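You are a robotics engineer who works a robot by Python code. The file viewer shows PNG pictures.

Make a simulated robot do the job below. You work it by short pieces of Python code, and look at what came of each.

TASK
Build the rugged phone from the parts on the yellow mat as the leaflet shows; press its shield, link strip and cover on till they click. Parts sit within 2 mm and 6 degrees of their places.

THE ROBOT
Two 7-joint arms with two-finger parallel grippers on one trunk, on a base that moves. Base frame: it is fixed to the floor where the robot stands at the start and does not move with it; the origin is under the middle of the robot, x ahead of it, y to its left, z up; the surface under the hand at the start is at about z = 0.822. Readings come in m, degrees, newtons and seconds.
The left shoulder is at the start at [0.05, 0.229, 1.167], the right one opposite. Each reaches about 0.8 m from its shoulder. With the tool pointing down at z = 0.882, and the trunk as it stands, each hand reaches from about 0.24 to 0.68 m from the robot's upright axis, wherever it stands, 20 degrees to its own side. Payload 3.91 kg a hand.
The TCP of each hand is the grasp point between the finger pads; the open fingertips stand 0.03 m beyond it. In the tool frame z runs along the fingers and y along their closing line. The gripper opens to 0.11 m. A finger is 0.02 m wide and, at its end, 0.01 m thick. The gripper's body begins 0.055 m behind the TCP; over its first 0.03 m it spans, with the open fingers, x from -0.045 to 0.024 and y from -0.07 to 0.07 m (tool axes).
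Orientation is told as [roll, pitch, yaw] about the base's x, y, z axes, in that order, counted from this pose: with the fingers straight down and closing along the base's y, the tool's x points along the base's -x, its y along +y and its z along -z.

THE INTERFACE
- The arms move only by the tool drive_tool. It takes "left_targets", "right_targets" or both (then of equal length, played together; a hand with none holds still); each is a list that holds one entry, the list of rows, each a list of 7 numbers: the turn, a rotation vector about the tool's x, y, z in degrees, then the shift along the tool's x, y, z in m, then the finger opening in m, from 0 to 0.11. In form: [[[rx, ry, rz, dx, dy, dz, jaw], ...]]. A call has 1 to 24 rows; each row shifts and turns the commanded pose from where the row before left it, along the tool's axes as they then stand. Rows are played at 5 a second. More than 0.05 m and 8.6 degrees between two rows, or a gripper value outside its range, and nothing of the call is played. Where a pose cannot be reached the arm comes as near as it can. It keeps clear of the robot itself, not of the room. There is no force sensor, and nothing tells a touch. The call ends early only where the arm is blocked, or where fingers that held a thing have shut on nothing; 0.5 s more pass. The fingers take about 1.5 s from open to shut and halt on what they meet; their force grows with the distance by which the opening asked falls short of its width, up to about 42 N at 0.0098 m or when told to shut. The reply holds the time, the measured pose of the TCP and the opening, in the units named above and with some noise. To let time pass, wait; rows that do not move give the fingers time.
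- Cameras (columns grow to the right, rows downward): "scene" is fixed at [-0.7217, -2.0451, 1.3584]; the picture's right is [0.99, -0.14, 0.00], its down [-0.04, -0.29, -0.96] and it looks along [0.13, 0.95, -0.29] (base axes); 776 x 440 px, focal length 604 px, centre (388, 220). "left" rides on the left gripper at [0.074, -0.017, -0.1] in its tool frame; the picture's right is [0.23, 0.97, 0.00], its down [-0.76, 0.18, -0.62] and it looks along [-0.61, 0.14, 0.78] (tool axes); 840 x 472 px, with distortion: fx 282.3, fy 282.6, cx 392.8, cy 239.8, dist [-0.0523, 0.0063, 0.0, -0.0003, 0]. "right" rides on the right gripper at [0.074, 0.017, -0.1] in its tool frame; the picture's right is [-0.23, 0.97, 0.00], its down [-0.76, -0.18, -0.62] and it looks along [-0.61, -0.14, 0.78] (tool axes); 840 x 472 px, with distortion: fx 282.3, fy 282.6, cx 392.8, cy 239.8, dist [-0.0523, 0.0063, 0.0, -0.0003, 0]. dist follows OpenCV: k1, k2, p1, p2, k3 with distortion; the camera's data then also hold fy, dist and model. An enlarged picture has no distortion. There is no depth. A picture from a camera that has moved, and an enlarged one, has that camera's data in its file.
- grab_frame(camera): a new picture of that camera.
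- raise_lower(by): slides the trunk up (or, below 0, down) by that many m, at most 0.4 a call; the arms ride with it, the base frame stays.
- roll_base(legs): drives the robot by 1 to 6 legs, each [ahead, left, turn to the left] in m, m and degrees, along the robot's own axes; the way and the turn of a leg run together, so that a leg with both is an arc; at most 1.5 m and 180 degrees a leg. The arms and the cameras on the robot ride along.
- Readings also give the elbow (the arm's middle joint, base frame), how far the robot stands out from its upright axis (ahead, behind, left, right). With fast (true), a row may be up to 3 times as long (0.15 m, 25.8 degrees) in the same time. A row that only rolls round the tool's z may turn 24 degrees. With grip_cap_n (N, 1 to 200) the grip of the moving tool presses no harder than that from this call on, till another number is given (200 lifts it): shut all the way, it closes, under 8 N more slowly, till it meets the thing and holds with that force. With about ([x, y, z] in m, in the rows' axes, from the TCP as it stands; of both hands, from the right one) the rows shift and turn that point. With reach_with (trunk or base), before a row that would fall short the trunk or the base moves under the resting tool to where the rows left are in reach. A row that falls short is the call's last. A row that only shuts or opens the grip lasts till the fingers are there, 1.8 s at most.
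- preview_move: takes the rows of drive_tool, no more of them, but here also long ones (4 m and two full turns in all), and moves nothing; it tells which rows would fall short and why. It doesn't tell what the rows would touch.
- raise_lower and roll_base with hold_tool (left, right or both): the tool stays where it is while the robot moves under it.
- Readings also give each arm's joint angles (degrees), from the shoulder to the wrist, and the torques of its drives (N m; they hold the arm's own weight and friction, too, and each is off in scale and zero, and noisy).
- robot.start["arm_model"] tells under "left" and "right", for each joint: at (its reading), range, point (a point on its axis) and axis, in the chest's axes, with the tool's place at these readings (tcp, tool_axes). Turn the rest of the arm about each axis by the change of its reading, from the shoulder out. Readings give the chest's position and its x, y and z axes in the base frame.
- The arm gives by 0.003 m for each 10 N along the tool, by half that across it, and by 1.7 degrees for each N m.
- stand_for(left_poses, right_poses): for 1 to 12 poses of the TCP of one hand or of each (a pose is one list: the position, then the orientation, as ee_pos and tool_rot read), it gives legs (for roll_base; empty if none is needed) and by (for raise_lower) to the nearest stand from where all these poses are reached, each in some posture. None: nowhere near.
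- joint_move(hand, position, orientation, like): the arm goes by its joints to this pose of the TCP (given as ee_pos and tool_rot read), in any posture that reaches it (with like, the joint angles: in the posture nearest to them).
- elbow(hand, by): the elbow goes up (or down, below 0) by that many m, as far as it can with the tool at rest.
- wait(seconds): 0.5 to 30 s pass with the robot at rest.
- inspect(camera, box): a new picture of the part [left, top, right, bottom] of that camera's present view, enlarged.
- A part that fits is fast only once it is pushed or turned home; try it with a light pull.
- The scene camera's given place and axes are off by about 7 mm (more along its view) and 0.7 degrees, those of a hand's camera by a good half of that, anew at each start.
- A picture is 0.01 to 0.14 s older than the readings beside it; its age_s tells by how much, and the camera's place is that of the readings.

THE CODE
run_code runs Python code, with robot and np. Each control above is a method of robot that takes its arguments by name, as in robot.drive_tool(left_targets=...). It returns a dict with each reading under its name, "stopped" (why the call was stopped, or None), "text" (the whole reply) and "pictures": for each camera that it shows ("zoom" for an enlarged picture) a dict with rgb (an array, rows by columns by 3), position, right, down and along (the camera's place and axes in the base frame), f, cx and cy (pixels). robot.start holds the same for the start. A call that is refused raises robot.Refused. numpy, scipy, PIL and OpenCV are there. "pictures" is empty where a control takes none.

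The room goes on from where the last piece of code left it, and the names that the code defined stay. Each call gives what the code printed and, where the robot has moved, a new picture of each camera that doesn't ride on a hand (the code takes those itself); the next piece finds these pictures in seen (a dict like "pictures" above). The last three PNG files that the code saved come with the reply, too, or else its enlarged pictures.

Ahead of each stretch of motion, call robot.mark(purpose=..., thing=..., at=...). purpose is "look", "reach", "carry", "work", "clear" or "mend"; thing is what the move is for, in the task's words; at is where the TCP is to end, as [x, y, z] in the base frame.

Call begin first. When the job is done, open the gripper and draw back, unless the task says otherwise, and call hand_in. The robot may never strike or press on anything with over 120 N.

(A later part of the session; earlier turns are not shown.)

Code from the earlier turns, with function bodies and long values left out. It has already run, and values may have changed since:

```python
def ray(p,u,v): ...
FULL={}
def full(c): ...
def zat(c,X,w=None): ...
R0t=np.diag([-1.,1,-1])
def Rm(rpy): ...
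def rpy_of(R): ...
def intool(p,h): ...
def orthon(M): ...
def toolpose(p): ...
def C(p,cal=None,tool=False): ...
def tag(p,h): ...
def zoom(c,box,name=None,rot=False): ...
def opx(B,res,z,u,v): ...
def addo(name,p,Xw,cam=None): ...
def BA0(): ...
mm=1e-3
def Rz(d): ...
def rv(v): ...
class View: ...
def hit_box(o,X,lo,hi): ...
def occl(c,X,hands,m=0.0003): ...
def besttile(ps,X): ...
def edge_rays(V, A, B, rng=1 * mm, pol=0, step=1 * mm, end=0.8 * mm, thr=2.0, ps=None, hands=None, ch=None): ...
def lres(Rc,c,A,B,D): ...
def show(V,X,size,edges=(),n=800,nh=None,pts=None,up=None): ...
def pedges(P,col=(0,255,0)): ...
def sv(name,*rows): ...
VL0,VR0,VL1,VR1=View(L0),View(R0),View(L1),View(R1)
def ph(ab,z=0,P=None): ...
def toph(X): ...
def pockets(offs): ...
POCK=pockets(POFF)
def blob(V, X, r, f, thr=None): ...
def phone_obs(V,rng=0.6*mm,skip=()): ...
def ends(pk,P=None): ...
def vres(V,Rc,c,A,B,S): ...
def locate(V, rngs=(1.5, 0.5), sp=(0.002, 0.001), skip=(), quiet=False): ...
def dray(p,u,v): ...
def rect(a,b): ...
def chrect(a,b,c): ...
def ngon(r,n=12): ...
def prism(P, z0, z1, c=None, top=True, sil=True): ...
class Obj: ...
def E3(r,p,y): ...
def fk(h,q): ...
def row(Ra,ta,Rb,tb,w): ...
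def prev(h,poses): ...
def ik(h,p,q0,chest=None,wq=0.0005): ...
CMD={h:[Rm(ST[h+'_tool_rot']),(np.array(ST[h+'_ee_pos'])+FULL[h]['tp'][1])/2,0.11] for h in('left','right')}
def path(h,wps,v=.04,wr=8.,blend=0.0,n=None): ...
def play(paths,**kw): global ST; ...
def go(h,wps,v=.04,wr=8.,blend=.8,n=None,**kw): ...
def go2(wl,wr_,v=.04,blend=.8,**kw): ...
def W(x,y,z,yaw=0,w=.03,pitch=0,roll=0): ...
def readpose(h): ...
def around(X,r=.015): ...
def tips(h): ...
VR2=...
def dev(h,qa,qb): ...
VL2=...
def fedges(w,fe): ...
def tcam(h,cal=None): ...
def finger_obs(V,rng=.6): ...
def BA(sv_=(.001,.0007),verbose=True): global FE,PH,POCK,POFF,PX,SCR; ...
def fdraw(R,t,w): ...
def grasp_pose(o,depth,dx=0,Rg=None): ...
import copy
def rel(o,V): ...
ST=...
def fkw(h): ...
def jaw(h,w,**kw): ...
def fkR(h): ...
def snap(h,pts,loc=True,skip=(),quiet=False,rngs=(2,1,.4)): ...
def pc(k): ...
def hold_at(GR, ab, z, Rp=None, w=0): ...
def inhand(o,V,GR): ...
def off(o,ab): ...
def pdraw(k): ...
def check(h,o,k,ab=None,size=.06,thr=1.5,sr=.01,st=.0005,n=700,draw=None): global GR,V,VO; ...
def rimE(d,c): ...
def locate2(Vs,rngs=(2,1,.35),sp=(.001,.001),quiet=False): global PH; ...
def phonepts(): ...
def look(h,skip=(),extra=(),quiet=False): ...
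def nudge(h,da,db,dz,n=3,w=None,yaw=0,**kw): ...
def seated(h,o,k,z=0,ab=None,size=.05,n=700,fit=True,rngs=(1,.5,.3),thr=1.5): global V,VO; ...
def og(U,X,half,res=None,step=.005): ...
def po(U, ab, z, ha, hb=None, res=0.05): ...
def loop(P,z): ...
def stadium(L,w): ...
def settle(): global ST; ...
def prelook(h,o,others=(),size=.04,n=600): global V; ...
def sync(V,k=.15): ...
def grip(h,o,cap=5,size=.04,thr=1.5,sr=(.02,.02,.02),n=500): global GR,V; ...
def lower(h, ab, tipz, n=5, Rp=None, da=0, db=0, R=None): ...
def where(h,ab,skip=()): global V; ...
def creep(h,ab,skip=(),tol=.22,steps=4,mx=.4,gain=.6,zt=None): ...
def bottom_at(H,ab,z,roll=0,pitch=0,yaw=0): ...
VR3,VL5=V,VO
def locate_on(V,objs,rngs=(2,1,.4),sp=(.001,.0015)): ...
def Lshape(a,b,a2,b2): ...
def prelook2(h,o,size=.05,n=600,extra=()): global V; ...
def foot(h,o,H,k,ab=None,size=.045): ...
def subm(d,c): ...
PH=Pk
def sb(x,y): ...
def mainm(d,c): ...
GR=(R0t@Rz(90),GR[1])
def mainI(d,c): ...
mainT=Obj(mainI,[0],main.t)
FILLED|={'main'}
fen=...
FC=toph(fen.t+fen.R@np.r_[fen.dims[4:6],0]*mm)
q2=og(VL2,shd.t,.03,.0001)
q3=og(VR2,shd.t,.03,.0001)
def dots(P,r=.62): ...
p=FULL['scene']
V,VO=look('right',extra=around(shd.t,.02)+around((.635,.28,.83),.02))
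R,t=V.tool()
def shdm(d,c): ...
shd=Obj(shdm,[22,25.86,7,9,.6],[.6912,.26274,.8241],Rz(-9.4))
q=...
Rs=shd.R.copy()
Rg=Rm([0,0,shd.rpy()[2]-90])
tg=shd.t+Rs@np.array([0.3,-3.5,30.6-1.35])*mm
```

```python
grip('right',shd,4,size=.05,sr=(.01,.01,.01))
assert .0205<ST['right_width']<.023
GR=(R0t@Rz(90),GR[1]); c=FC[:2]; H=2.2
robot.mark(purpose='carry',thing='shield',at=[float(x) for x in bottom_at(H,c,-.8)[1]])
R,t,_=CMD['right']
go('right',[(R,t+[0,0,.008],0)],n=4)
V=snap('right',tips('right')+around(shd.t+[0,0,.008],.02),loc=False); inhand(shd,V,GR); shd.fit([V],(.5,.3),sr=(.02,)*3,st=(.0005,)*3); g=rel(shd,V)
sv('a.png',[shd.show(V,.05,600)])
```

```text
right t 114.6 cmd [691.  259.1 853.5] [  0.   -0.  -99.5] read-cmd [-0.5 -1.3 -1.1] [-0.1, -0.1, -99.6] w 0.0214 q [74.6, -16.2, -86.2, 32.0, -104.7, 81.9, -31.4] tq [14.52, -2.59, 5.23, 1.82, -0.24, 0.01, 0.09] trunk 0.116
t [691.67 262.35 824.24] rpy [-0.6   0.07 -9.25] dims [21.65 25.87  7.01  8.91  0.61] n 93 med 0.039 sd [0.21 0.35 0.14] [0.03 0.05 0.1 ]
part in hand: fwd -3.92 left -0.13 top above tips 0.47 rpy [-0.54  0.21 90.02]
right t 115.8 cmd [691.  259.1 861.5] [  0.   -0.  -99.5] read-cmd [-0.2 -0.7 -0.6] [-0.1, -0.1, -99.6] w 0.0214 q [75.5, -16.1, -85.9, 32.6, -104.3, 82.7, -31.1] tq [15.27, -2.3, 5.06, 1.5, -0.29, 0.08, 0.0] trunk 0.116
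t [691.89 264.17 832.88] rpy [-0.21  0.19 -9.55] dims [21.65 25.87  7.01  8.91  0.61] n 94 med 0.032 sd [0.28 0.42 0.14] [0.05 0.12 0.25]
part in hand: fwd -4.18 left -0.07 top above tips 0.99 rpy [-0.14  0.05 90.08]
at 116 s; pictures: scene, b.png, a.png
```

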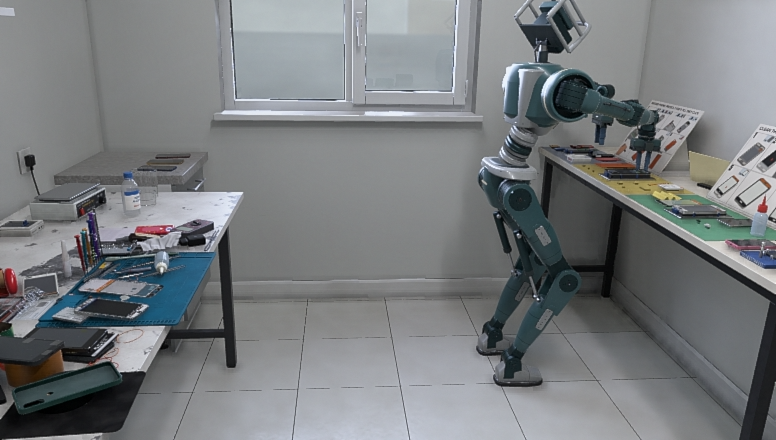

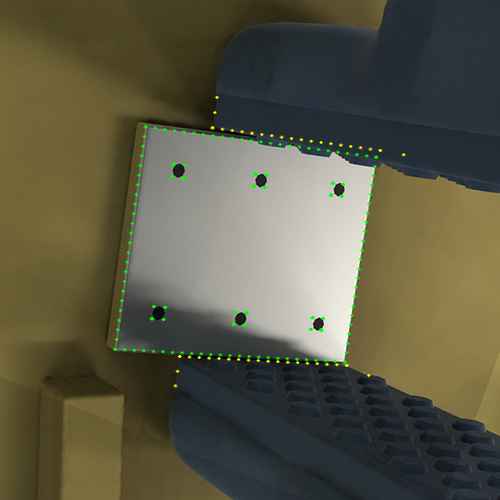

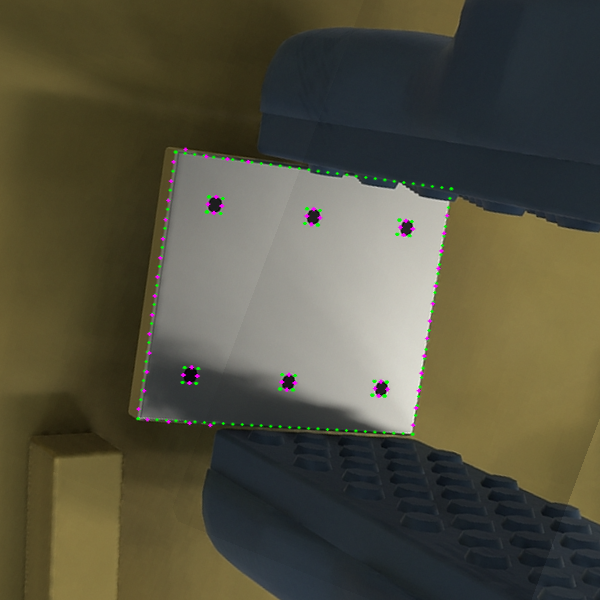

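```python
GR=(R0t@Rz(90),g[1])
T=bottom_at(H,c+[1.1,-1.2],5.0,-2.3,-1.5)
go('right',[(R,t+[-0.004,-.004,.044],0,.02),(T[0],T[1]+[0,0,.014],0),(T[0],T[1]+[0,0,.005],0,.01),T+(.003,)],v=.03)
check('right',shd,'fence',size=.055,st=.0007,sr=.01,n=800); print('foot',toph(shd.t-shd.R[:,2]*H*mm)-np.r_[c,0])
```

```text
right t 118.3 cmd [629.6 151.7 883.2] [  1.5  -2.3 -93.5] read-cmd [-0.6 -0.5 -1.3] [1.4, -2.3, -93.6] w 0.0214 q [75.9, 13.7, -87.9, 82.0, -105.4, 88.6, -17.8] tq [13.27, -1.14, 7.81, 1.84, -0.44, -0.05, 0.06] trunk 0.116
frame shift [-0.18 -0.29  0.    0.  ] med 0.017 ('right', 175, 2, [-0.4, -1.6, 2.6, 0.2, -0.1, 0.1]) ('left', 175, 2, [-0.3, 0.9, -0.3, 0.1, -0.0, -0.0])
t [630.03 155.22 853.71] rpy [-2.87 -1.69 -3.48] dims [21.65 25.87  7.01  8.91  0.61] n 153 med 0.036 sd [0.12 0.21 0.12] [0.02 0.03 0.04]
seen-aim [-0.41  0.44 -0.58] [ 0.01  0.07 -0.07] seen-fk [0.71 0.34 0.11]
part in hand: fwd -4.29 left -0.04 top above tips 1.21 rpy [-0.57 -0.26 90.06]
part vs place: da 0.63 db -0.55  z 6.83 rpy [-2.87 -1.69  0.04]
tips over deck 5.79
foot [ 0.6985 -0.6569  4.6312]
at 118 s; pictures: scene, a.png
```

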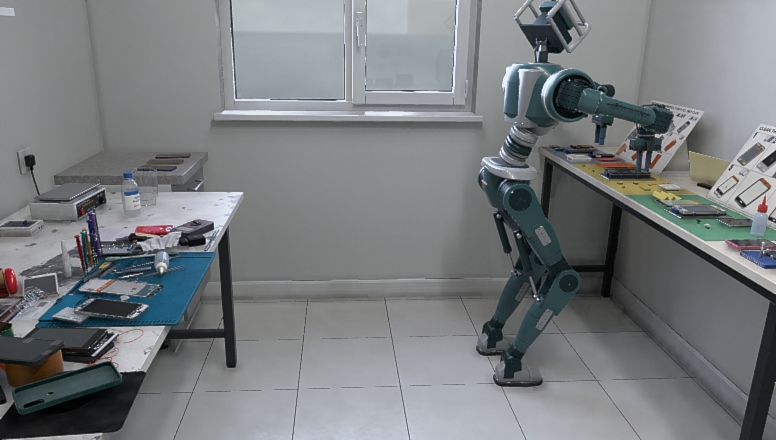

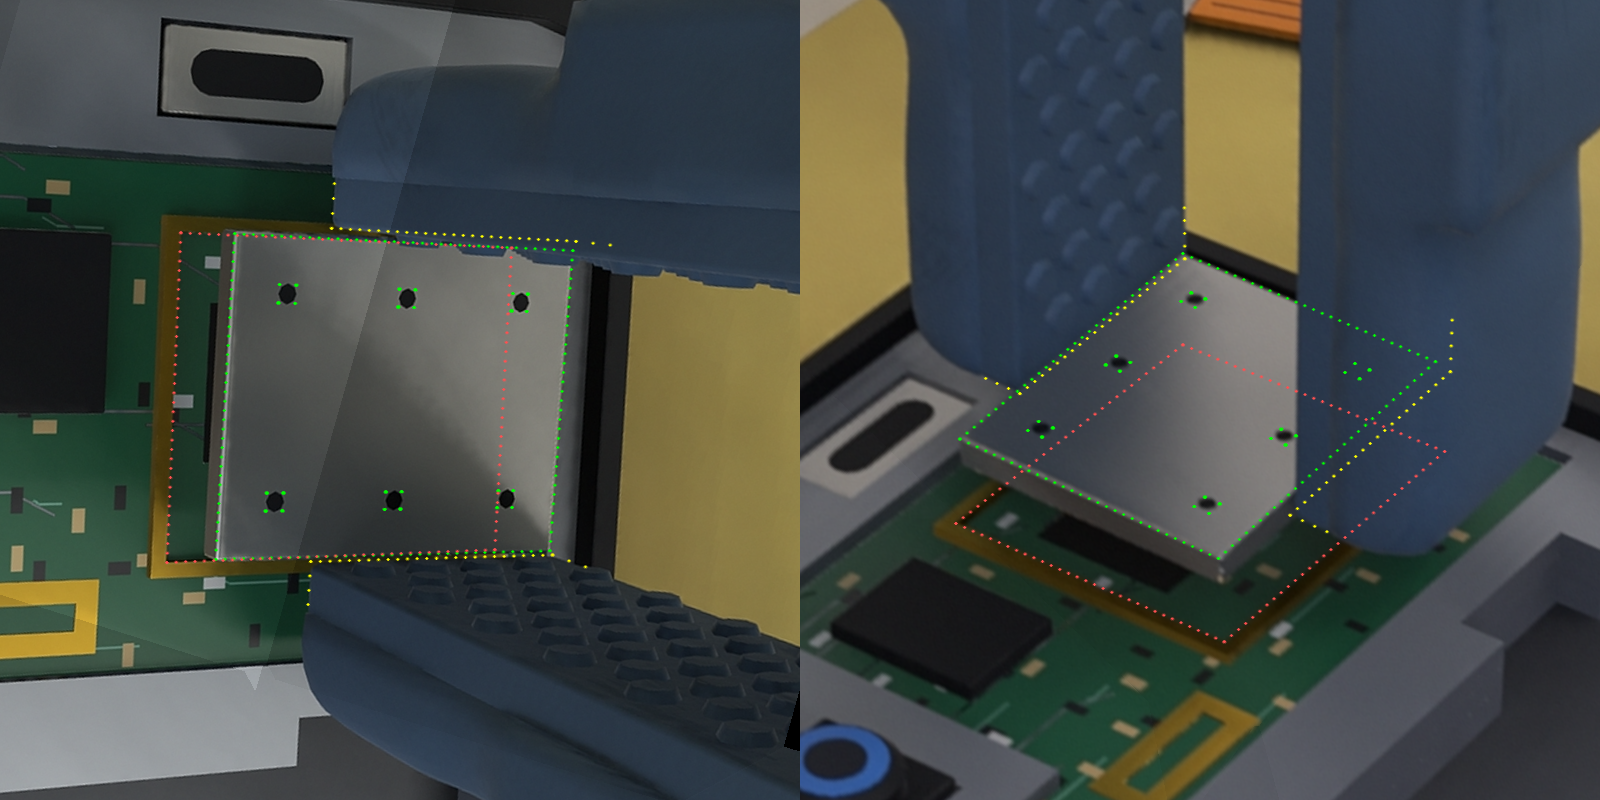

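```python
GR=(R0t@Rz(90),GR[1])
go('right',[bottom_at(H,c+[1.1,-1.3],1.3,-2.3,-1.3)+(.0015,),bottom_at(H,c+[1.,-1.2],-.1,-2.3,-1.3)+(.0007,),bottom_at(H,c+[-1.1,1.1],-.3,-2.3,-1.3)+(.0006,)],n=11,blend=0)
check('right',shd,'fence',size=.055,st=.0007,sr=.015,n=800); print('foot',toph(shd.t-shd.R[:,2]*H*mm)-np.r_[c,0])
```

```text
right t 120.8 cmd [627.5 154.  877.7] [  1.3  -2.3 -93.6] read-cmd [ 0.5 -0.2  0.2] [1.5, -2.3, -93.6] w 0.0214 q [75.5, 13.4, -88.2, 81.8, -105.8, 88.2, -17.6] tq [12.35, -1.51, 7.09, 1.65, -0.23, -0.18, -0.03] trunk 0.116
frame shift [-0.33  0.03  0.    0.08] med 0.017 ('right', 169, 2, [-1.0, -1.0, 1.4, -0.2, 0.3, 0.2]) ('left', 174, 2, [-0.3, 0.9, -0.3, 0.0, -0.0, -0.0])
t [628.64 157.35 849.51] rpy [-2.69 -1.38 -3.53] dims [21.65 25.87  7.01  8.91  0.61] n 152 med 0.037 sd [0.13 0.22 0.12] [0.02 0.03 0.04]
seen-aim [0.19 0.35 0.74] [ 0.01 -0.18 -0.04] seen-fk [0.39 0.72 0.44]
part in hand: fwd -4.23 left -0.02 top above tips 1.19 rpy [-0.41  0.09 90.03]
part vs place: da -0.73 db 1.12  z 2.63 rpy [-2.69 -1.38 -0.09]
tips over deck 1.61
foot [-0.6808  1.0211  0.4306]
at 121 s; pictures: scene, a.png
```

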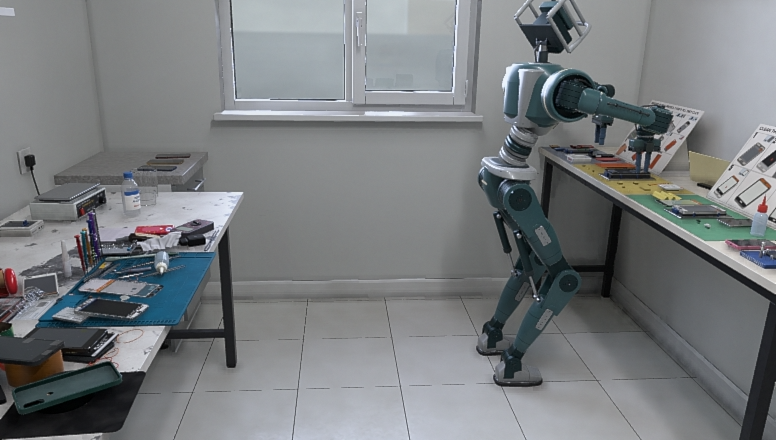

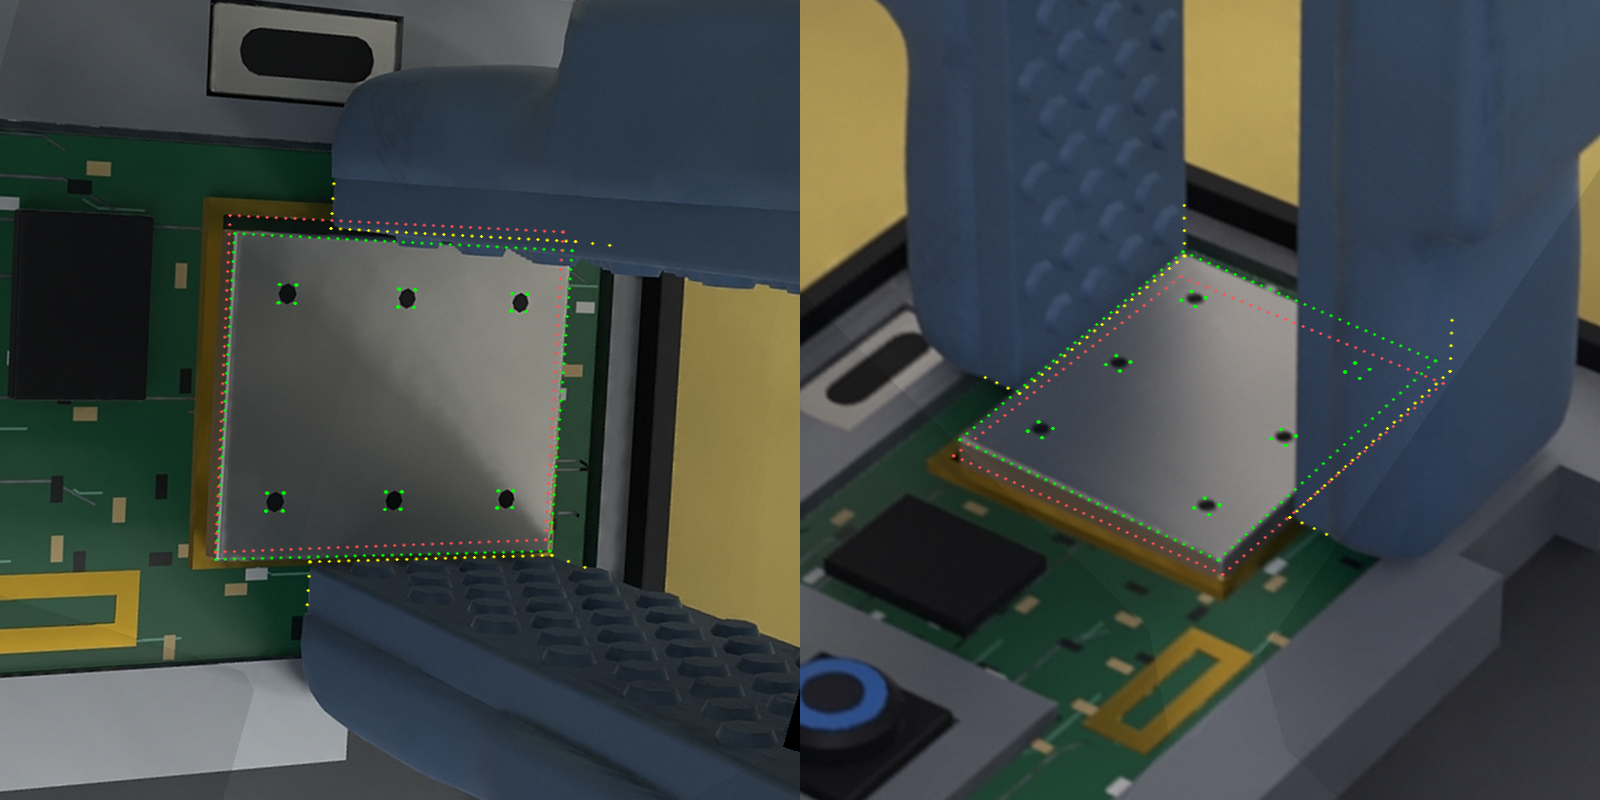

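```python
def bdm(d,c):
    F=rect(24.92,28.91)+[1.52,-15.52]
    return loop(rect(5,12)+[-13.42,8.5],.2)+[(np.r_[F[3],1.],np.r_[F[0],1.],True),(np.r_[F[3],1.],np.r_[F[3]+[0,-8],1.],True),(np.r_[F[0],1.],np.r_[F[0]+[0,-8],1.],True)]
bd=Obj(bdm,[0],ph(pc('main')+[-.34,.1],-.96),Rz(PH[3]+.1)); bd.fit([V,VO],(.5,.25),sr=(1e-5,1e-5,.005),st=(.001,.001,1e-6)); off(bd,pc('main'))
FC=toph(bd.t+bd.R@np.array([1.52,-15.52,0])*mm); c=FC[:2]; print(FC,'foot',toph(shd.t-shd.R[:,2]*H*mm)-np.r_[c,0])
X=shd.t+shd.R@np.array([-11,13,-1])*mm; X2=shd.t+shd.R@np.array([11,13,-1])*mm
sv('a.png',[show(U,x,.014,bd.draw(U),480) for U in(V,VO) for x in(X,X2)])
```

```text
t [628.68 172.24 845.92] rpy [-0.    0.   -3.31] dims [0.] n 107 med 0.033 sd [0.  0.  0.1] [0.02 0.03 0.  ]
part vs place: da -0.38 db 0.34  z -0.96 rpy [-0.    0.    0.12]
[ 50.3746 -16.0423  -0.96  ] foot [-0.643   0.5405  0.4306]
at 121 s; pictures: a.png
```

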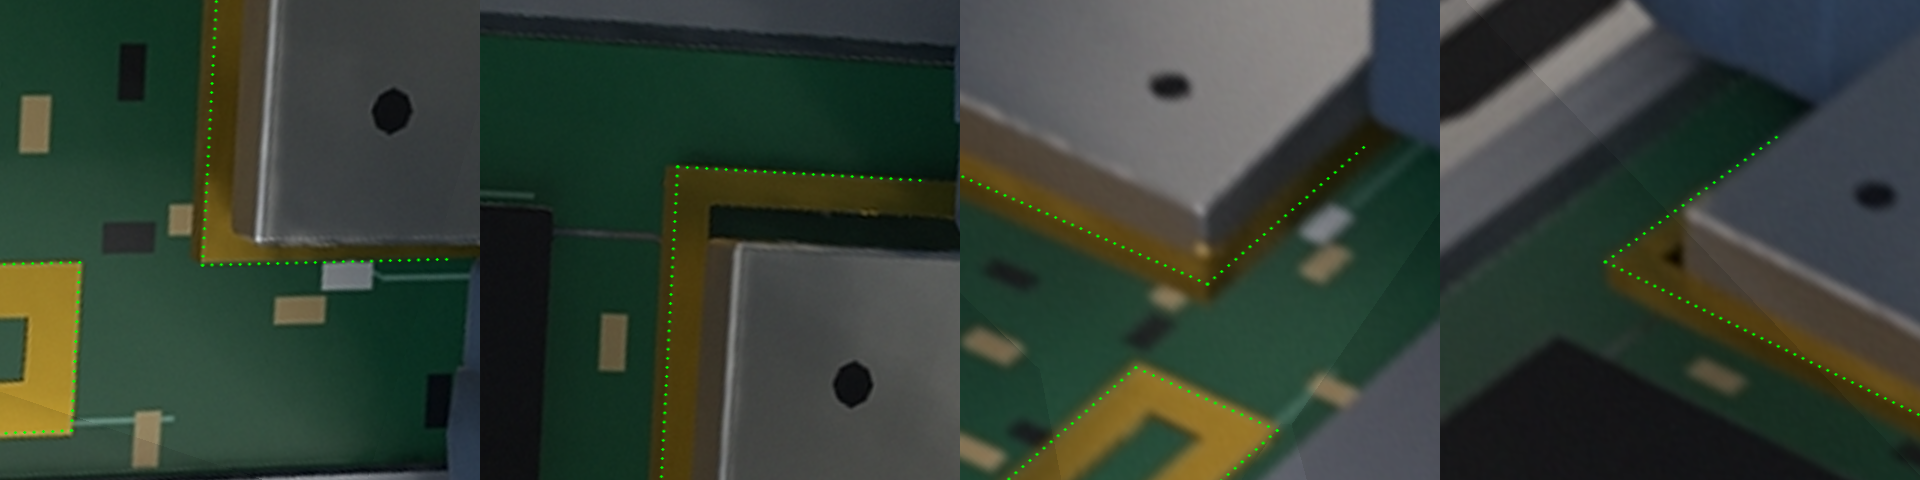

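```python
POCK['fence']=rect(22.63,26.65)@Rz(.12)[:2,:2].T+c
go('right',[bottom_at(H,c+[-.45,.15],-.9,-.5,-.3,.1)],n=4,blend=0)
jaw('right',.027)
seated('right',shd,'fence',z=1.8,size=.05,n=800,rngs=(.7,.4,.25))
bd.fit([V,VO],(.5,.25),sr=(1e-5,1e-5,.005),st=(.001,.001,1e-6)); off(bd,pc('main'))
```

```text
right t 121.9 cmd [628.4 152.7 877. ] [  0.4  -0.1 -93.4] read-cmd [ 0.5 -0.7  0.6] [0.5, -0.3, -93.5] w 0.0215 q [74.9, 14.5, -87.3, 81.9, -104.9, 87.1, -18.7] tq [12.35, -2.25, 7.55, 1.87, 0.29, 0.13, -0.05] trunk 0.116
right t 122.5 cmd [628.4 152.7 877. ] [  0.4  -0.1 -93.4] read-cmd [-1.3  0.6  0.6] [0.4, -0.1, -93.2] w 0.0267 q [74.9, 14.6, -87.2, 82.2, -104.8, 86.9, -19.0] tq [14.34, -1.36, 7.3, 1.23, -0.37, 0.17, 0.05] trunk 0.116
frame shift [ 0.22 -0.14  0.    0.06] med 0.018 ('right', 166, 2, [-1.3, -1.8, 2.6, -0.4, -0.0, -0.4]) ('left', 163, 2, [-0.3, 0.8, -0.3, 0.1, -0.0, 0.0])
seen-aim [-1.02  0.68  0.72] [-0.02 -0.04  0.12] seen-fk [-0.08  0.62 -0.31]
t [629.83 156.51 848.56] rpy [-0.31 -0.13 -3.62] dims [21.65 25.87  7.01  8.91  0.61] n 180 med 0.045 sd [0.14 0.2  0.11] [0.02 0.03 0.03]
part vs place: da -0.02 db 0.03  z 1.68 rpy [-0.31 -0.13 -0.16]
t [629.24 172.09 845.92] rpy [ 0.    0.   -3.23] dims [0.] n 112 med 0.047 sd [0.   0.   0.11] [0.02 0.04 0.  ]
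part vs place: da -0.37 db 0.37  z -0.96 rpy [0.   0.   0.22]
at 123 s; pictures: scene, a.png
```

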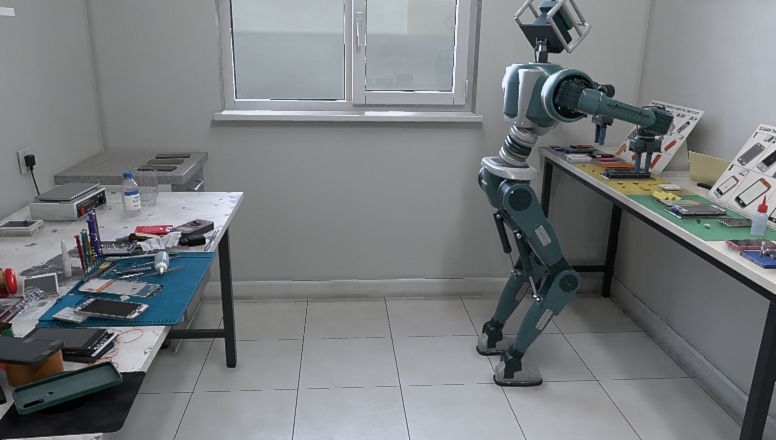

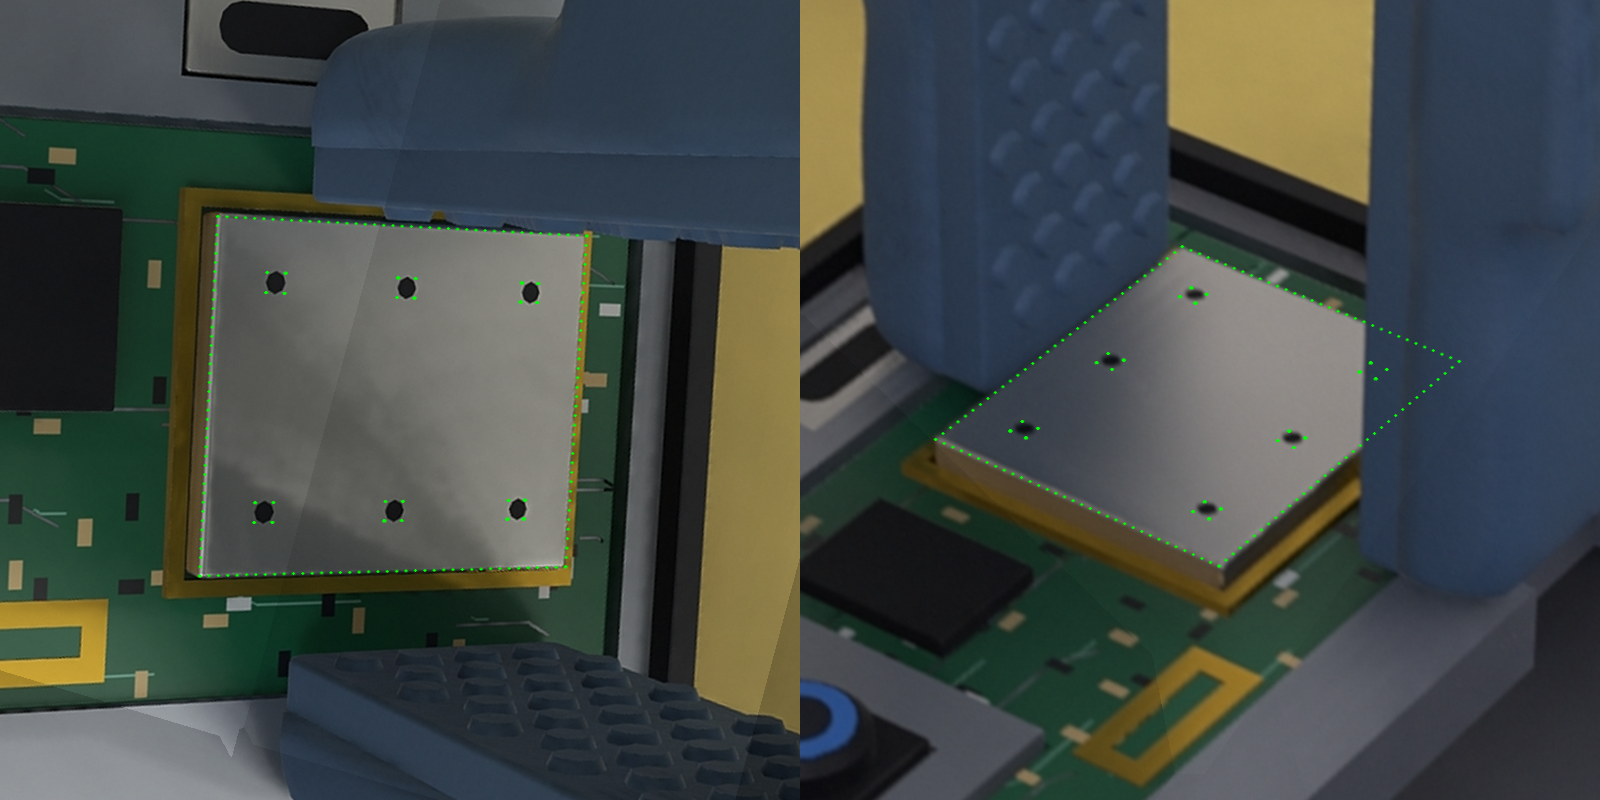

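```python
TIP={'right':30.6,'left':30.3}
def tipat(h,ab,z,yaw,w=0.002): return (Rm([0,0,PH[3]+yaw]),ph(ab,z+TIP[h]),w)
def force(h,tq0):
    q=np.array(ST[h+'_joint angles']); J=np.array([(fk(h,q+np.eye(7)[i]*.01)[1]+fk(h,q+np.eye(7)[i]*.01)[0][:,2]*.03-fk(h,q)[1]-fk(h,q)[0][:,2]*.03)/np.radians(.01) for i in range(7)])
    return np.linalg.lstsq(J,np.array(ST[h+'_joint torques'])-tq0,rcond=None)[0]
R,t,w=CMD['right']
robot.mark(purpose='work',thing='shield',at=[float(x) for x in tipat('right',c,1.2,-90)[1]])
go('right',[(R,t+[0,0,.006],w,.004),tipat('right',c,6.5,-90)+(.002,)],n=6)
tq0=np.array(ST['right_joint torques']); print(ST['right_width'])
go('right',[tipat('right',c,2.,-90)+(.002,),tipat('right',c,-5.8,-90)+(.0015,)],blend=0)
print('force',force('right',tq0))
seated('right',shd,'fence',z=1.4,size=.05,n=700,fit=False); CMD['right'][0],CMD['right'][1]=V.cmd[0],V.cmd[1]
R,t=V.tool(); print('tips',toph(t+R[:,2]*.0306))
```

```text
right t 124.2 cmd [629.8 156.5 884. ] [  0.    0.  -93.5] read-cmd [ 0.1  1.3 -0.8] [0.0, -0.1, -93.3] w 0.0073 q [75.5, 13.6, -86.7, 80.9, -103.9, 87.6, -19.3] tq [13.49, -1.43, 7.96, 1.39, -0.26, 0.01, 0.03] trunk 0.116
0.0073
right t 126.4 cmd [629.8 156.5 871.7] [  0.    0.  -93.5] read-cmd [-0.9  1.3  6.9] [0.2, -0.1, -93.3] w 0.0001 q [74.9, 13.5, -87.1, 80.5, -104.5, 87.0, -19.6] tq [7.7, -1.57, 3.58, -0.12, -0.49, -0.6, -0.01] trunk 0.116
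force [  2.6242   2.6221 -16.0037]
frame shift [ 0.23 -0.09  0.    0.08] med 0.019 ('right', 174, 3, [-0.9, -1.0, 1.8, -0.3, -0.0, 0.5]) ('left', 182, 2, [-0.6, 0.0, -1.3, 0.0, 0.0, 0.0])
seen-aim [0.13 1.17 7.24] [-0.07 -0.25  0.14] seen-fk [-0.15  0.54  1.48]
tips [ 50.5547 -14.9699   1.4436]
at 126 s; pictures: scene, a.png
```

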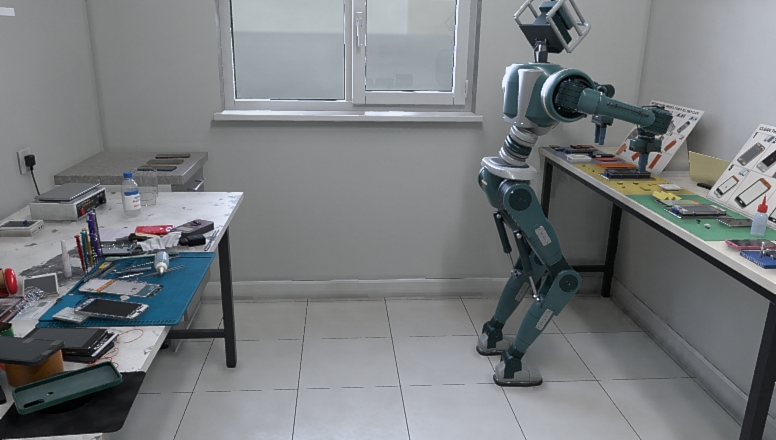

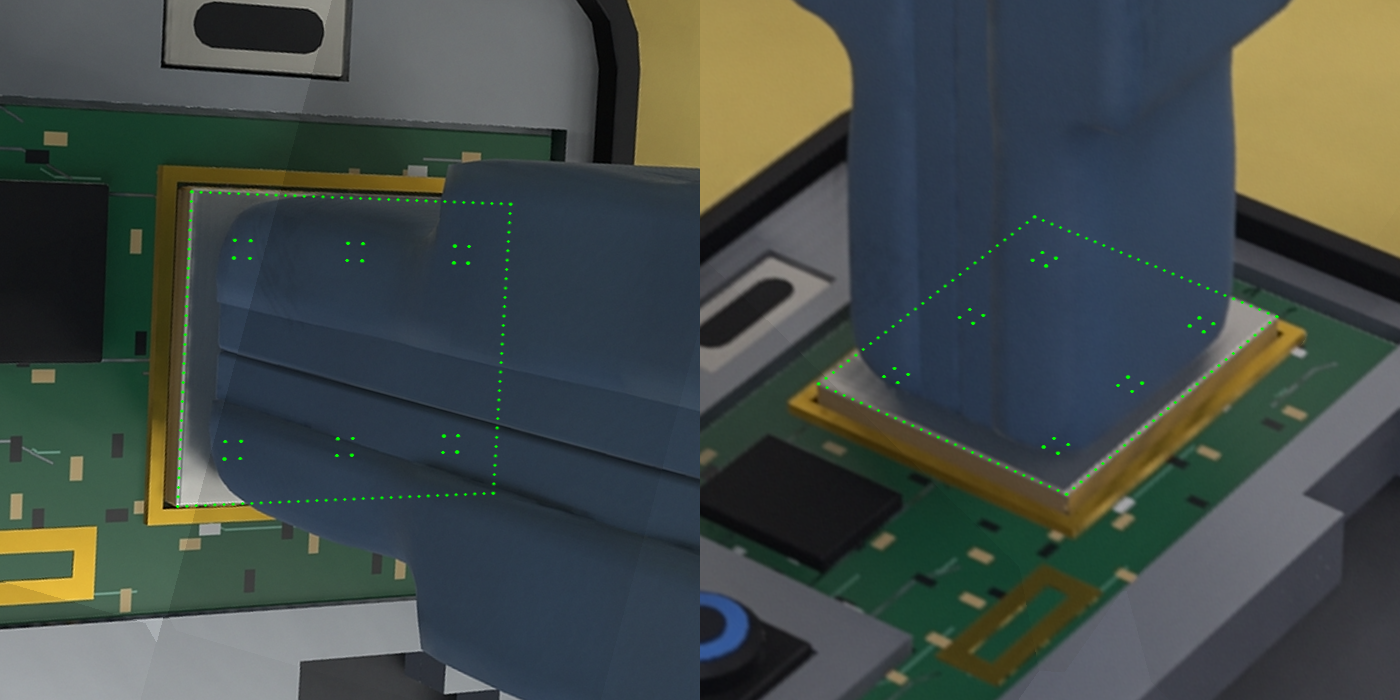

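```python
shd.fit([V,VO],(.4,.25),sr=(.01,)*3,st=(.001,)*3,thr=1.5); off(shd,c)
b2=copy.copy(bd); b2.fit([V,VO],(.5,.25),sr=(1e-5,1e-5,.005),st=(.001,)*3); off(b2,pc('main'))
X=shd.t+shd.R@np.array([-11,13,-1])*mm; X2=shd.t+shd.R@np.array([11,13,-1])*mm; X3=shd.t+shd.R@np.array([-11,-13,-1])*mm
sv('a.png',[show(V,X,.014,shd.draw(V),480)]+[show(VO,x,.014,shd.draw(VO),480) for x in(X,X2,X3)])
```

```text
t [630.17 156.65 848.32] rpy [-0.08  0.09 -3.52] dims [21.65 25.87  7.01  8.91  0.61] n 63 med 0.014 sd [0.35 0.31 0.25] [0.05 0.05 0.08]
part vs place: da 0.30 db 0.11  z 1.44 rpy [-0.08  0.09 -0.09]
t [629.31 172.22 845.88] rpy [ 0.    0.   -3.08] dims [0.] n 105 med 0.049 sd [0.   0.   0.11] [0.02 0.04 0.04]
part vs place: da -0.32 db 0.43  z -1.00 rpy [0.   0.   0.35]
at 126 s; pictures: a.png
```

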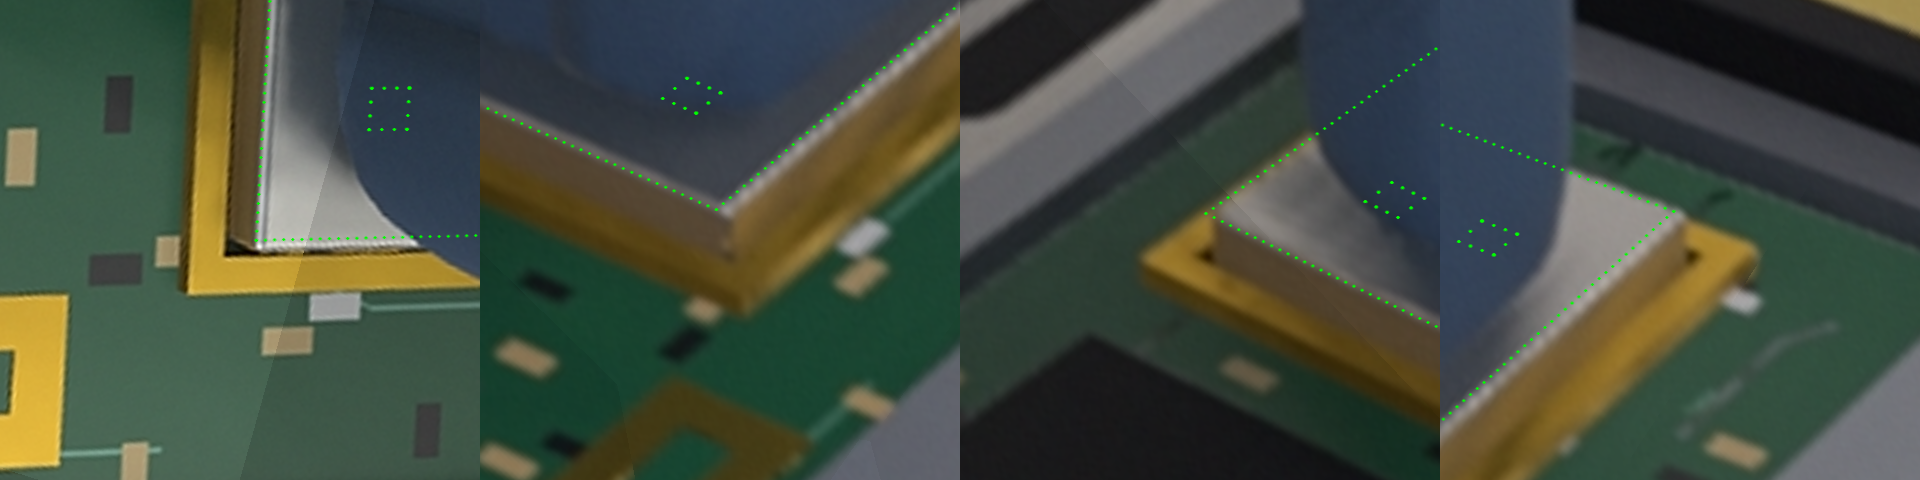

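```python
def lookq(h,extra=(),skip=()):
    global V,VO
    V,VO=look(h,skip,extra); R,t=V.tool(); print('tips',np.round(toph(t+R[:,2]*TIP[h]*mm),2))
go('right',[tipat('right',c,-11.5,-90)+(.002,)],blend=0)
print('force',force('right',tq0)); lookq('right')
shd.fit([V,VO],(.5,.25),sr=(.01,)*3,st=(.001,)*3,thr=1.5); off(shd,c)
b2=copy.copy(bd); b2.fit([V,VO],(.5,.25),sr=(1e-5,1e-5,.005),st=(.001,)*3); off(b2,pc('main'))
sv('a.png',[show(V,X,.014,shd.draw(V),480)]+[show(VO,x,.014,shd.draw(VO),480) for x in(X,X2,X3)])
```

```text
right t 127.4 cmd [629.9 156.6 866. ] [  0.    0.  -93.4] read-cmd [-0.9  1.1 12.4] [0.3, 0.2, -93.3] w 0.0001 q [74.9, 13.6, -87.0, 80.4, -104.6, 86.7, -19.7] tq [2.62, -1.24, 0.3, -1.32, -0.82, -1.0, 0.0] trunk 0.116
force [  4.7551   4.2716 -29.074 ]
frame shift [ 0.22 -0.04  0.    0.09] med 0.022 ('right', 174, 3, [-1.0, -0.2, 2.4, -1.2, 0.3, -0.2]) ('left', 183, 2, [-2.2, -0.9, -2.0, 0.0, 0.0, 0.0])
tips [ 50.68 -14.93   1.31]
t [630.27 156.69 848.24] rpy [-0.09  0.18 -3.53] dims [21.65 25.87  7.01  8.91  0.61] n 63 med 0.012 sd [0.28 0.33 0.25] [0.05 0.05 0.07]
part vs place: da 0.42 db 0.12  z 1.35 rpy [-0.09  0.18 -0.1 ]
t [629.38 172.26 845.83] rpy [ 0.    0.   -3.04] dims [0.] n 101 med 0.039 sd [0.   0.   0.11] [0.02 0.04 0.04]
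part vs place: da -0.23 db 0.43  z -1.05 rpy [0.   0.   0.39]
at 127 s; pictures: scene, a.png
```

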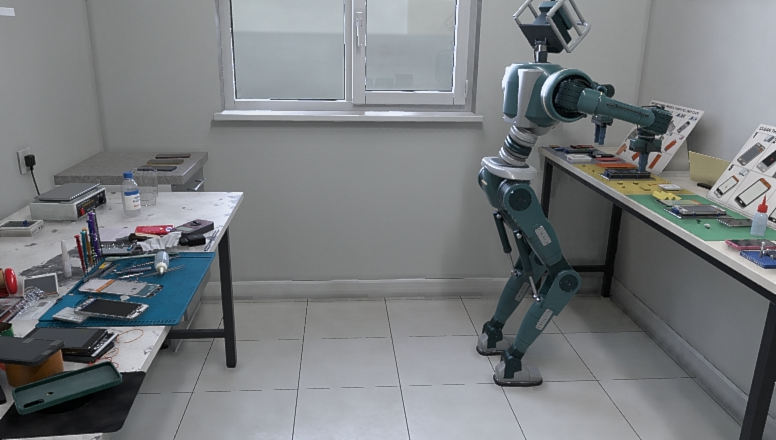

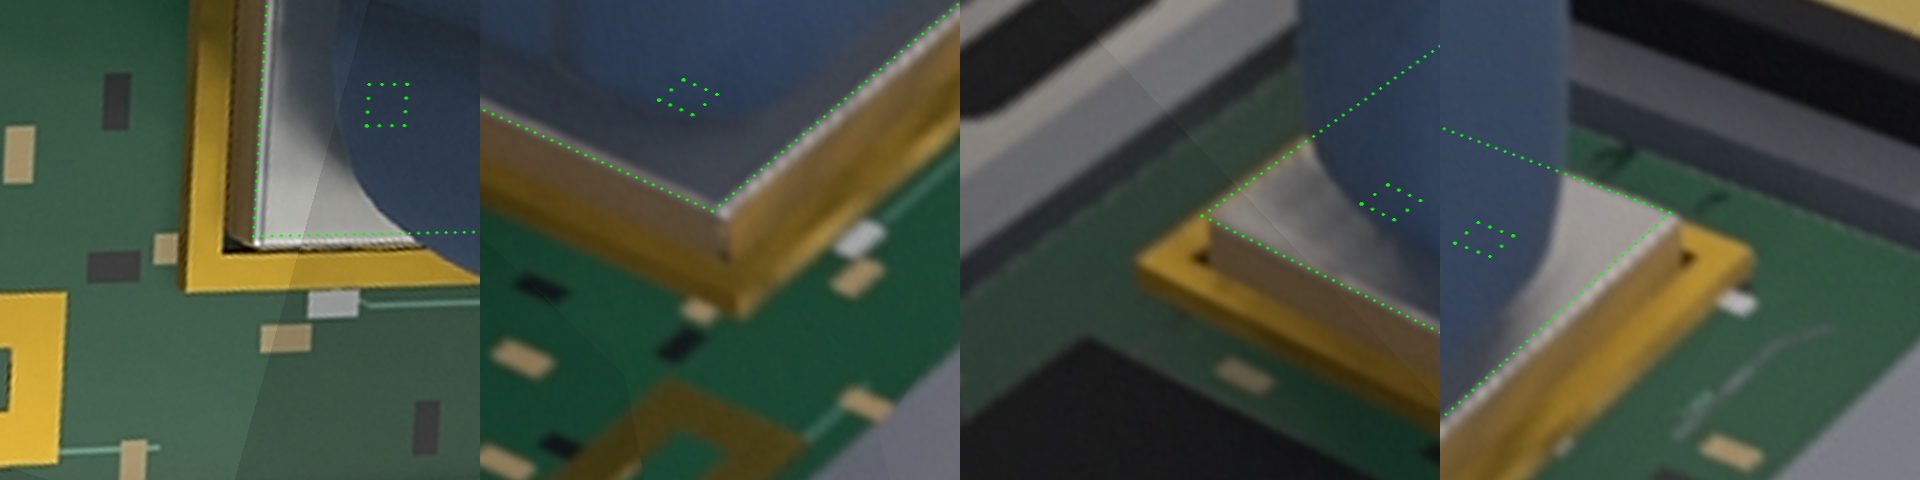

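```python
go('right',[tipat('right',c,4.5,-90)+(.005,),tipat('right',c+[0,-2],5.5,-90,.028)+(.0007,)],blend=0)
lookq('right'); sync(V)
shd.fit([V,VO],(.5,.25),sr=(.01,)*3,st=(.001,)*3,thr=1.5); off(shd,c)
b2=copy.copy(bd); b2.fit([V,VO],(.5,.25),sr=(1e-5,1e-5,.005),st=(.001,)*3); off(b2,pc('main'))
sv('a.png',[show(V,X,.014,shd.draw(V),480)]+[show(VO,x,.014,shd.draw(VO),480) for x in(X,X2,X3)],[shd.show(U,.05,700) for U in(V,VO)])
```

```text
right t 129.3 cmd [629.7 154.6 883. ] [  0.    0.  -93.4] read-cmd [ 0.1 -0.2 -0.5] [0.0, 0.0, -93.3] w 0.0282 q [75.3, 14.3, -86.9, 81.7, -104.1, 87.4, -19.2] tq [13.41, -0.86, 7.6, 1.55, -0.33, 0.08, 0.05] trunk 0.116
frame shift [ 0.25 -0.03  0.    0.08] med 0.018 ('right', 169, 2, [-0.3, -0.5, 2.2, 0.8, 0.4, 0.0]) ('left', 176, 2, [-0.5, -0.6, -2.1, 0.1, -0.0, 0.0])
tips [ 49.5  -17.94   5.24]
seen-aim [-0.9   0.19 -0.26] [-0.03 -0.12  0.16] seen-fk [0.33 0.85 0.47]
t [630.03 156.43 848.63] rpy [-0.16 -0.17 -3.44] dims [21.65 25.87  7.01  8.91  0.61] n 195 med 0.039 sd [0.12 0.18 0.1 ] [0.02 0.03 0.03]
part vs place: da 0.17 db -0.17  z 1.74 rpy [-0.16 -0.17 -0.01]
t [629.42 171.93 845.95] rpy [ 0.    0.   -3.17] dims [0.] n 115 med 0.041 sd [0.   0.   0.11] [0.02 0.04 0.04]
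part vs place: da -0.20 db 0.09  z -0.94 rpy [0.   0.   0.27]
at 129 s; pictures: scene, a.png
```

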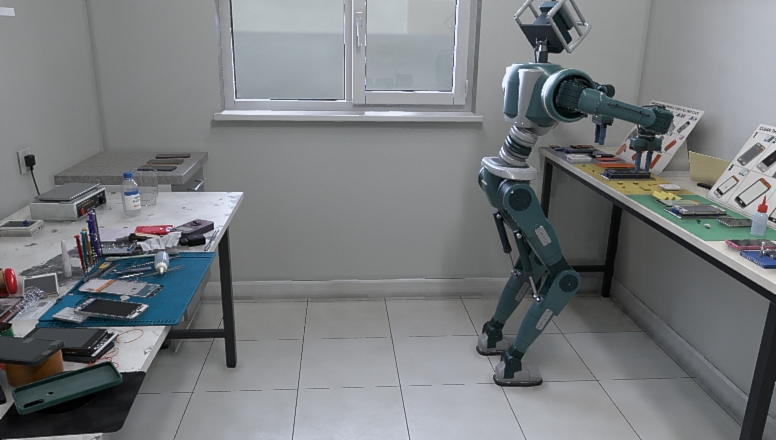

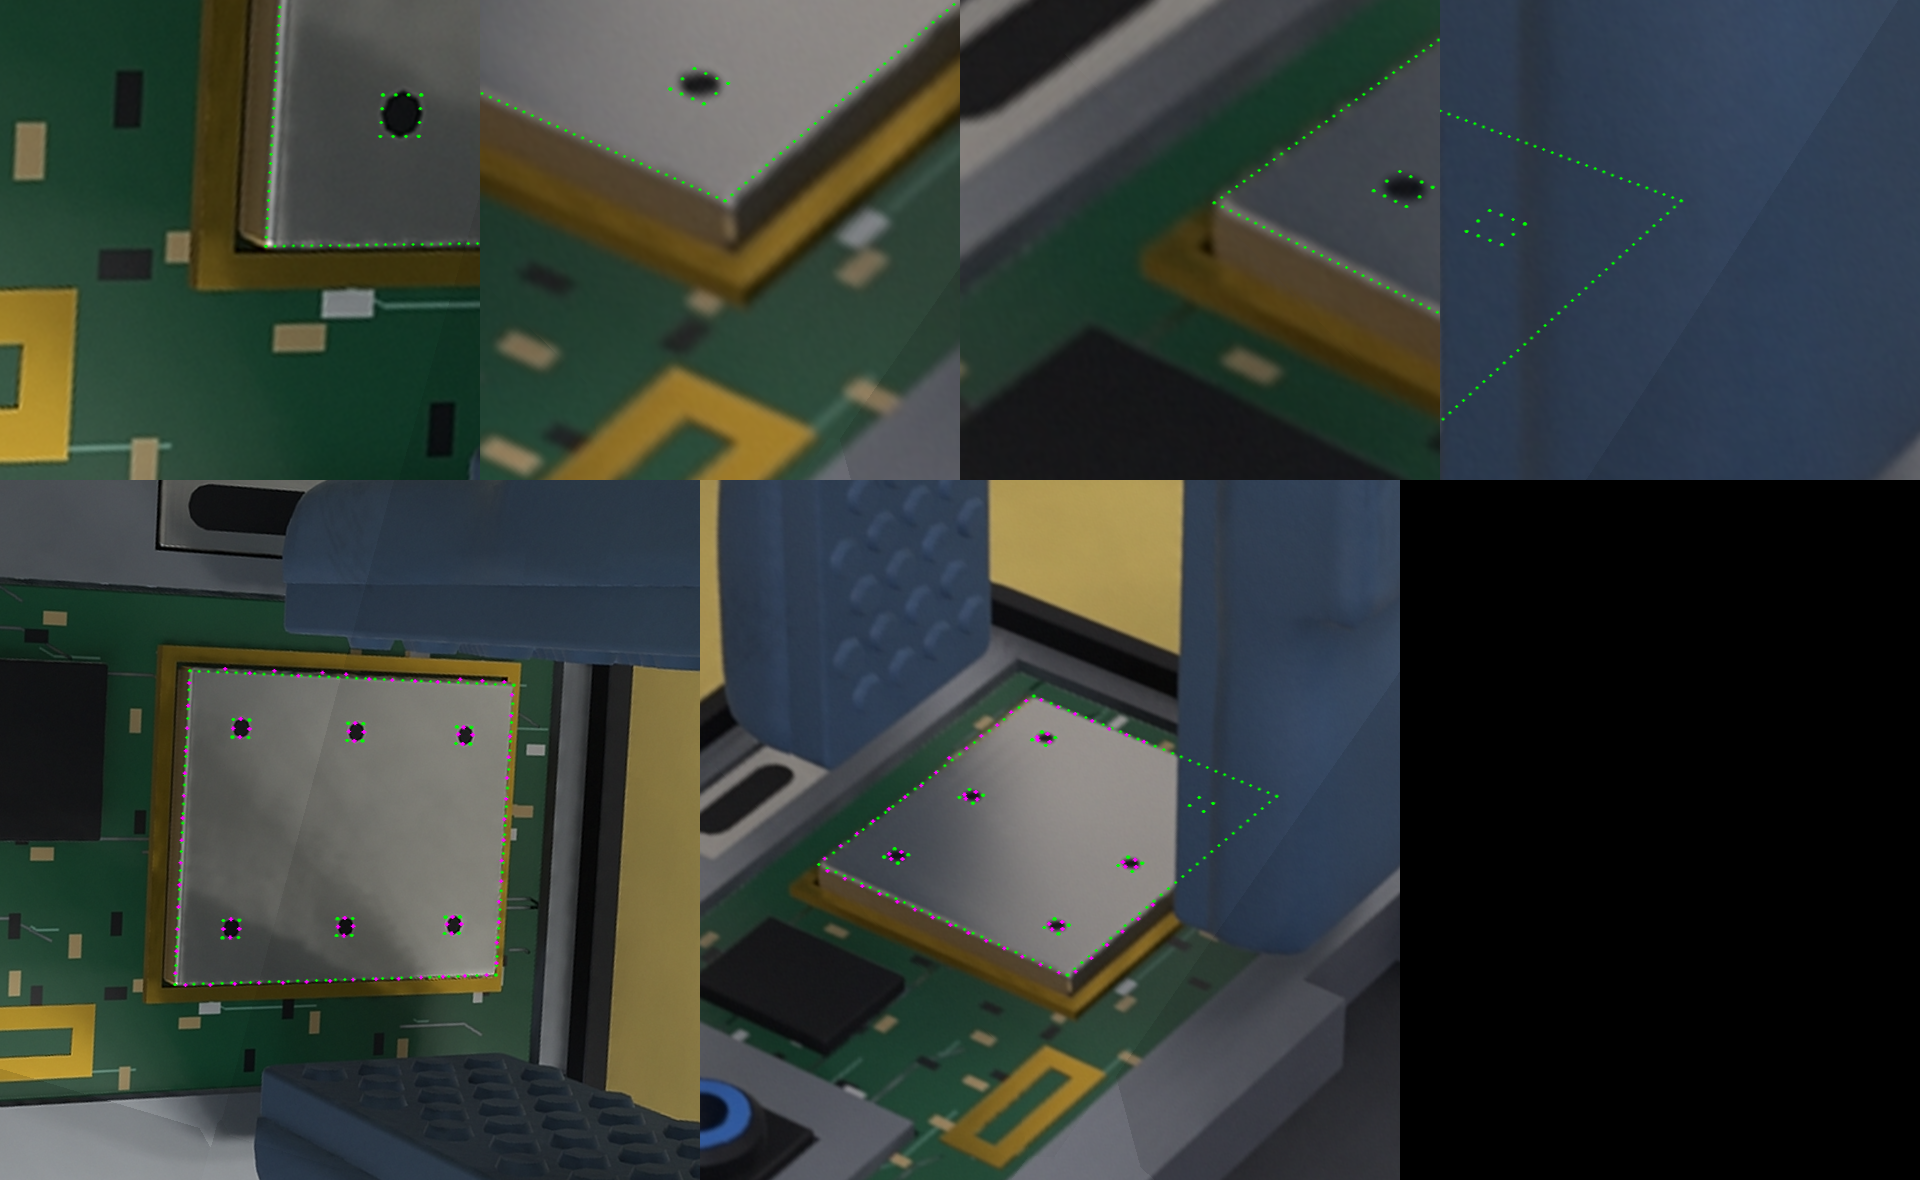

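```python
c=toph(shd.t)[:2]
go('right',[tipat('right',c+[.3,0],-.2,-90,.028)],n=4,blend=0)
jaw('right',0,grip_cap_n=3)
tq0=np.array(ST['right_joint torques'])
nudge('right',0,0,1.5,n=3); print('force',force('right',tq0))
lookq('right')
def pullcheck():
    global b2
    R,t=V.tool(); shd.fit([V,VO],(1.2,.6,.3),sr=(.02,)*3,st=(.002,)*3,thr=1.5); off(shd,c)
    b2=copy.copy(bd); b2.fit([V,VO],(1,.5,.25),sr=(.01,.01,.005),st=(.002,)*3); off(b2,pc('main'))
    sv('a.png',[show(U,bd.t,.08,shd.draw(U)+b2.draw(U),900,700) for U in(V,VO)],[show(V,X,.014,[],450)]+[show(VO,x,.014,[],450) for x in(X,X2)])
pullcheck()
```

```text
right t 130.3 cmd [630.3 156.4 877.3] [  0.    0.  -93.4] read-cmd [-0.4  0.3 -0.1] [-0.1, 0.0, -93.3] w 0.0285 q [75.0, 13.7, -87.2, 80.5, -104.3, 86.9, -19.7] tq [13.01, -1.72, 7.55, 0.76, -0.49, -0.22, -0.04] trunk 0.116
right t 131.1 cmd [630.3 156.4 877.3] [  0.    0.  -93.4] read-cmd [-0.6  0.4 -0.1] [0.0, -0.1, -93.7] w 0.0219 q [74.9, 13.6, -87.1, 80.5, -104.3, 86.9, -19.3] tq [13.05, -0.91, 7.51, 1.22, -0.37, -0.08, -0.01] trunk 0.116
right t 132.0 cmd [630.3 156.4 878.8] [  0.    0.  -93.4] read-cmd [-0.7  0.5 -0.5] [0.0, -0.1, -93.7] w 0.0218 q [75.0, 13.7, -87.1, 80.7, -104.3, 87.0, -19.2] tq [13.95, -0.63, 8.22, 1.95, -0.22, 0.07, 0.08] trunk 0.116
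force [-1.6891 -1.2033  3.5312]
frame shift [0.27 0.04 0.   0.07] med 0.017 ('right', 158, 2, [-1.4, -1.1, 1.1, 0.7, 0.1, -0.2]) ('left', 173, 2, [-0.5, -0.6, -2.0, 0.0, -0.0, 0.0])
tips [ 50.94 -15.78   0.82]
t [630.42 156.48 849.41] rpy [-0.91  0.07 -3.71] dims [21.65 25.87  7.01  8.91  0.61] n 142 med 0.028 sd [0.15 0.23 0.12] [0.02 0.03 0.04]
part vs place: da 0.37 db 0.02  z 2.53 rpy [-0.91  0.07 -0.26]
t [629.81 172.02 846.73] rpy [ 0.06 -0.1  -3.31] dims [0.] n 107 med 0.036 sd [0.26 0.19 0.12] [0.02 0.03 0.04]
part vs place: da 0.17 db 0.15  z -0.16 rpy [ 0.06 -0.1   0.14]
at 132 s; pictures: scene, a.png
```

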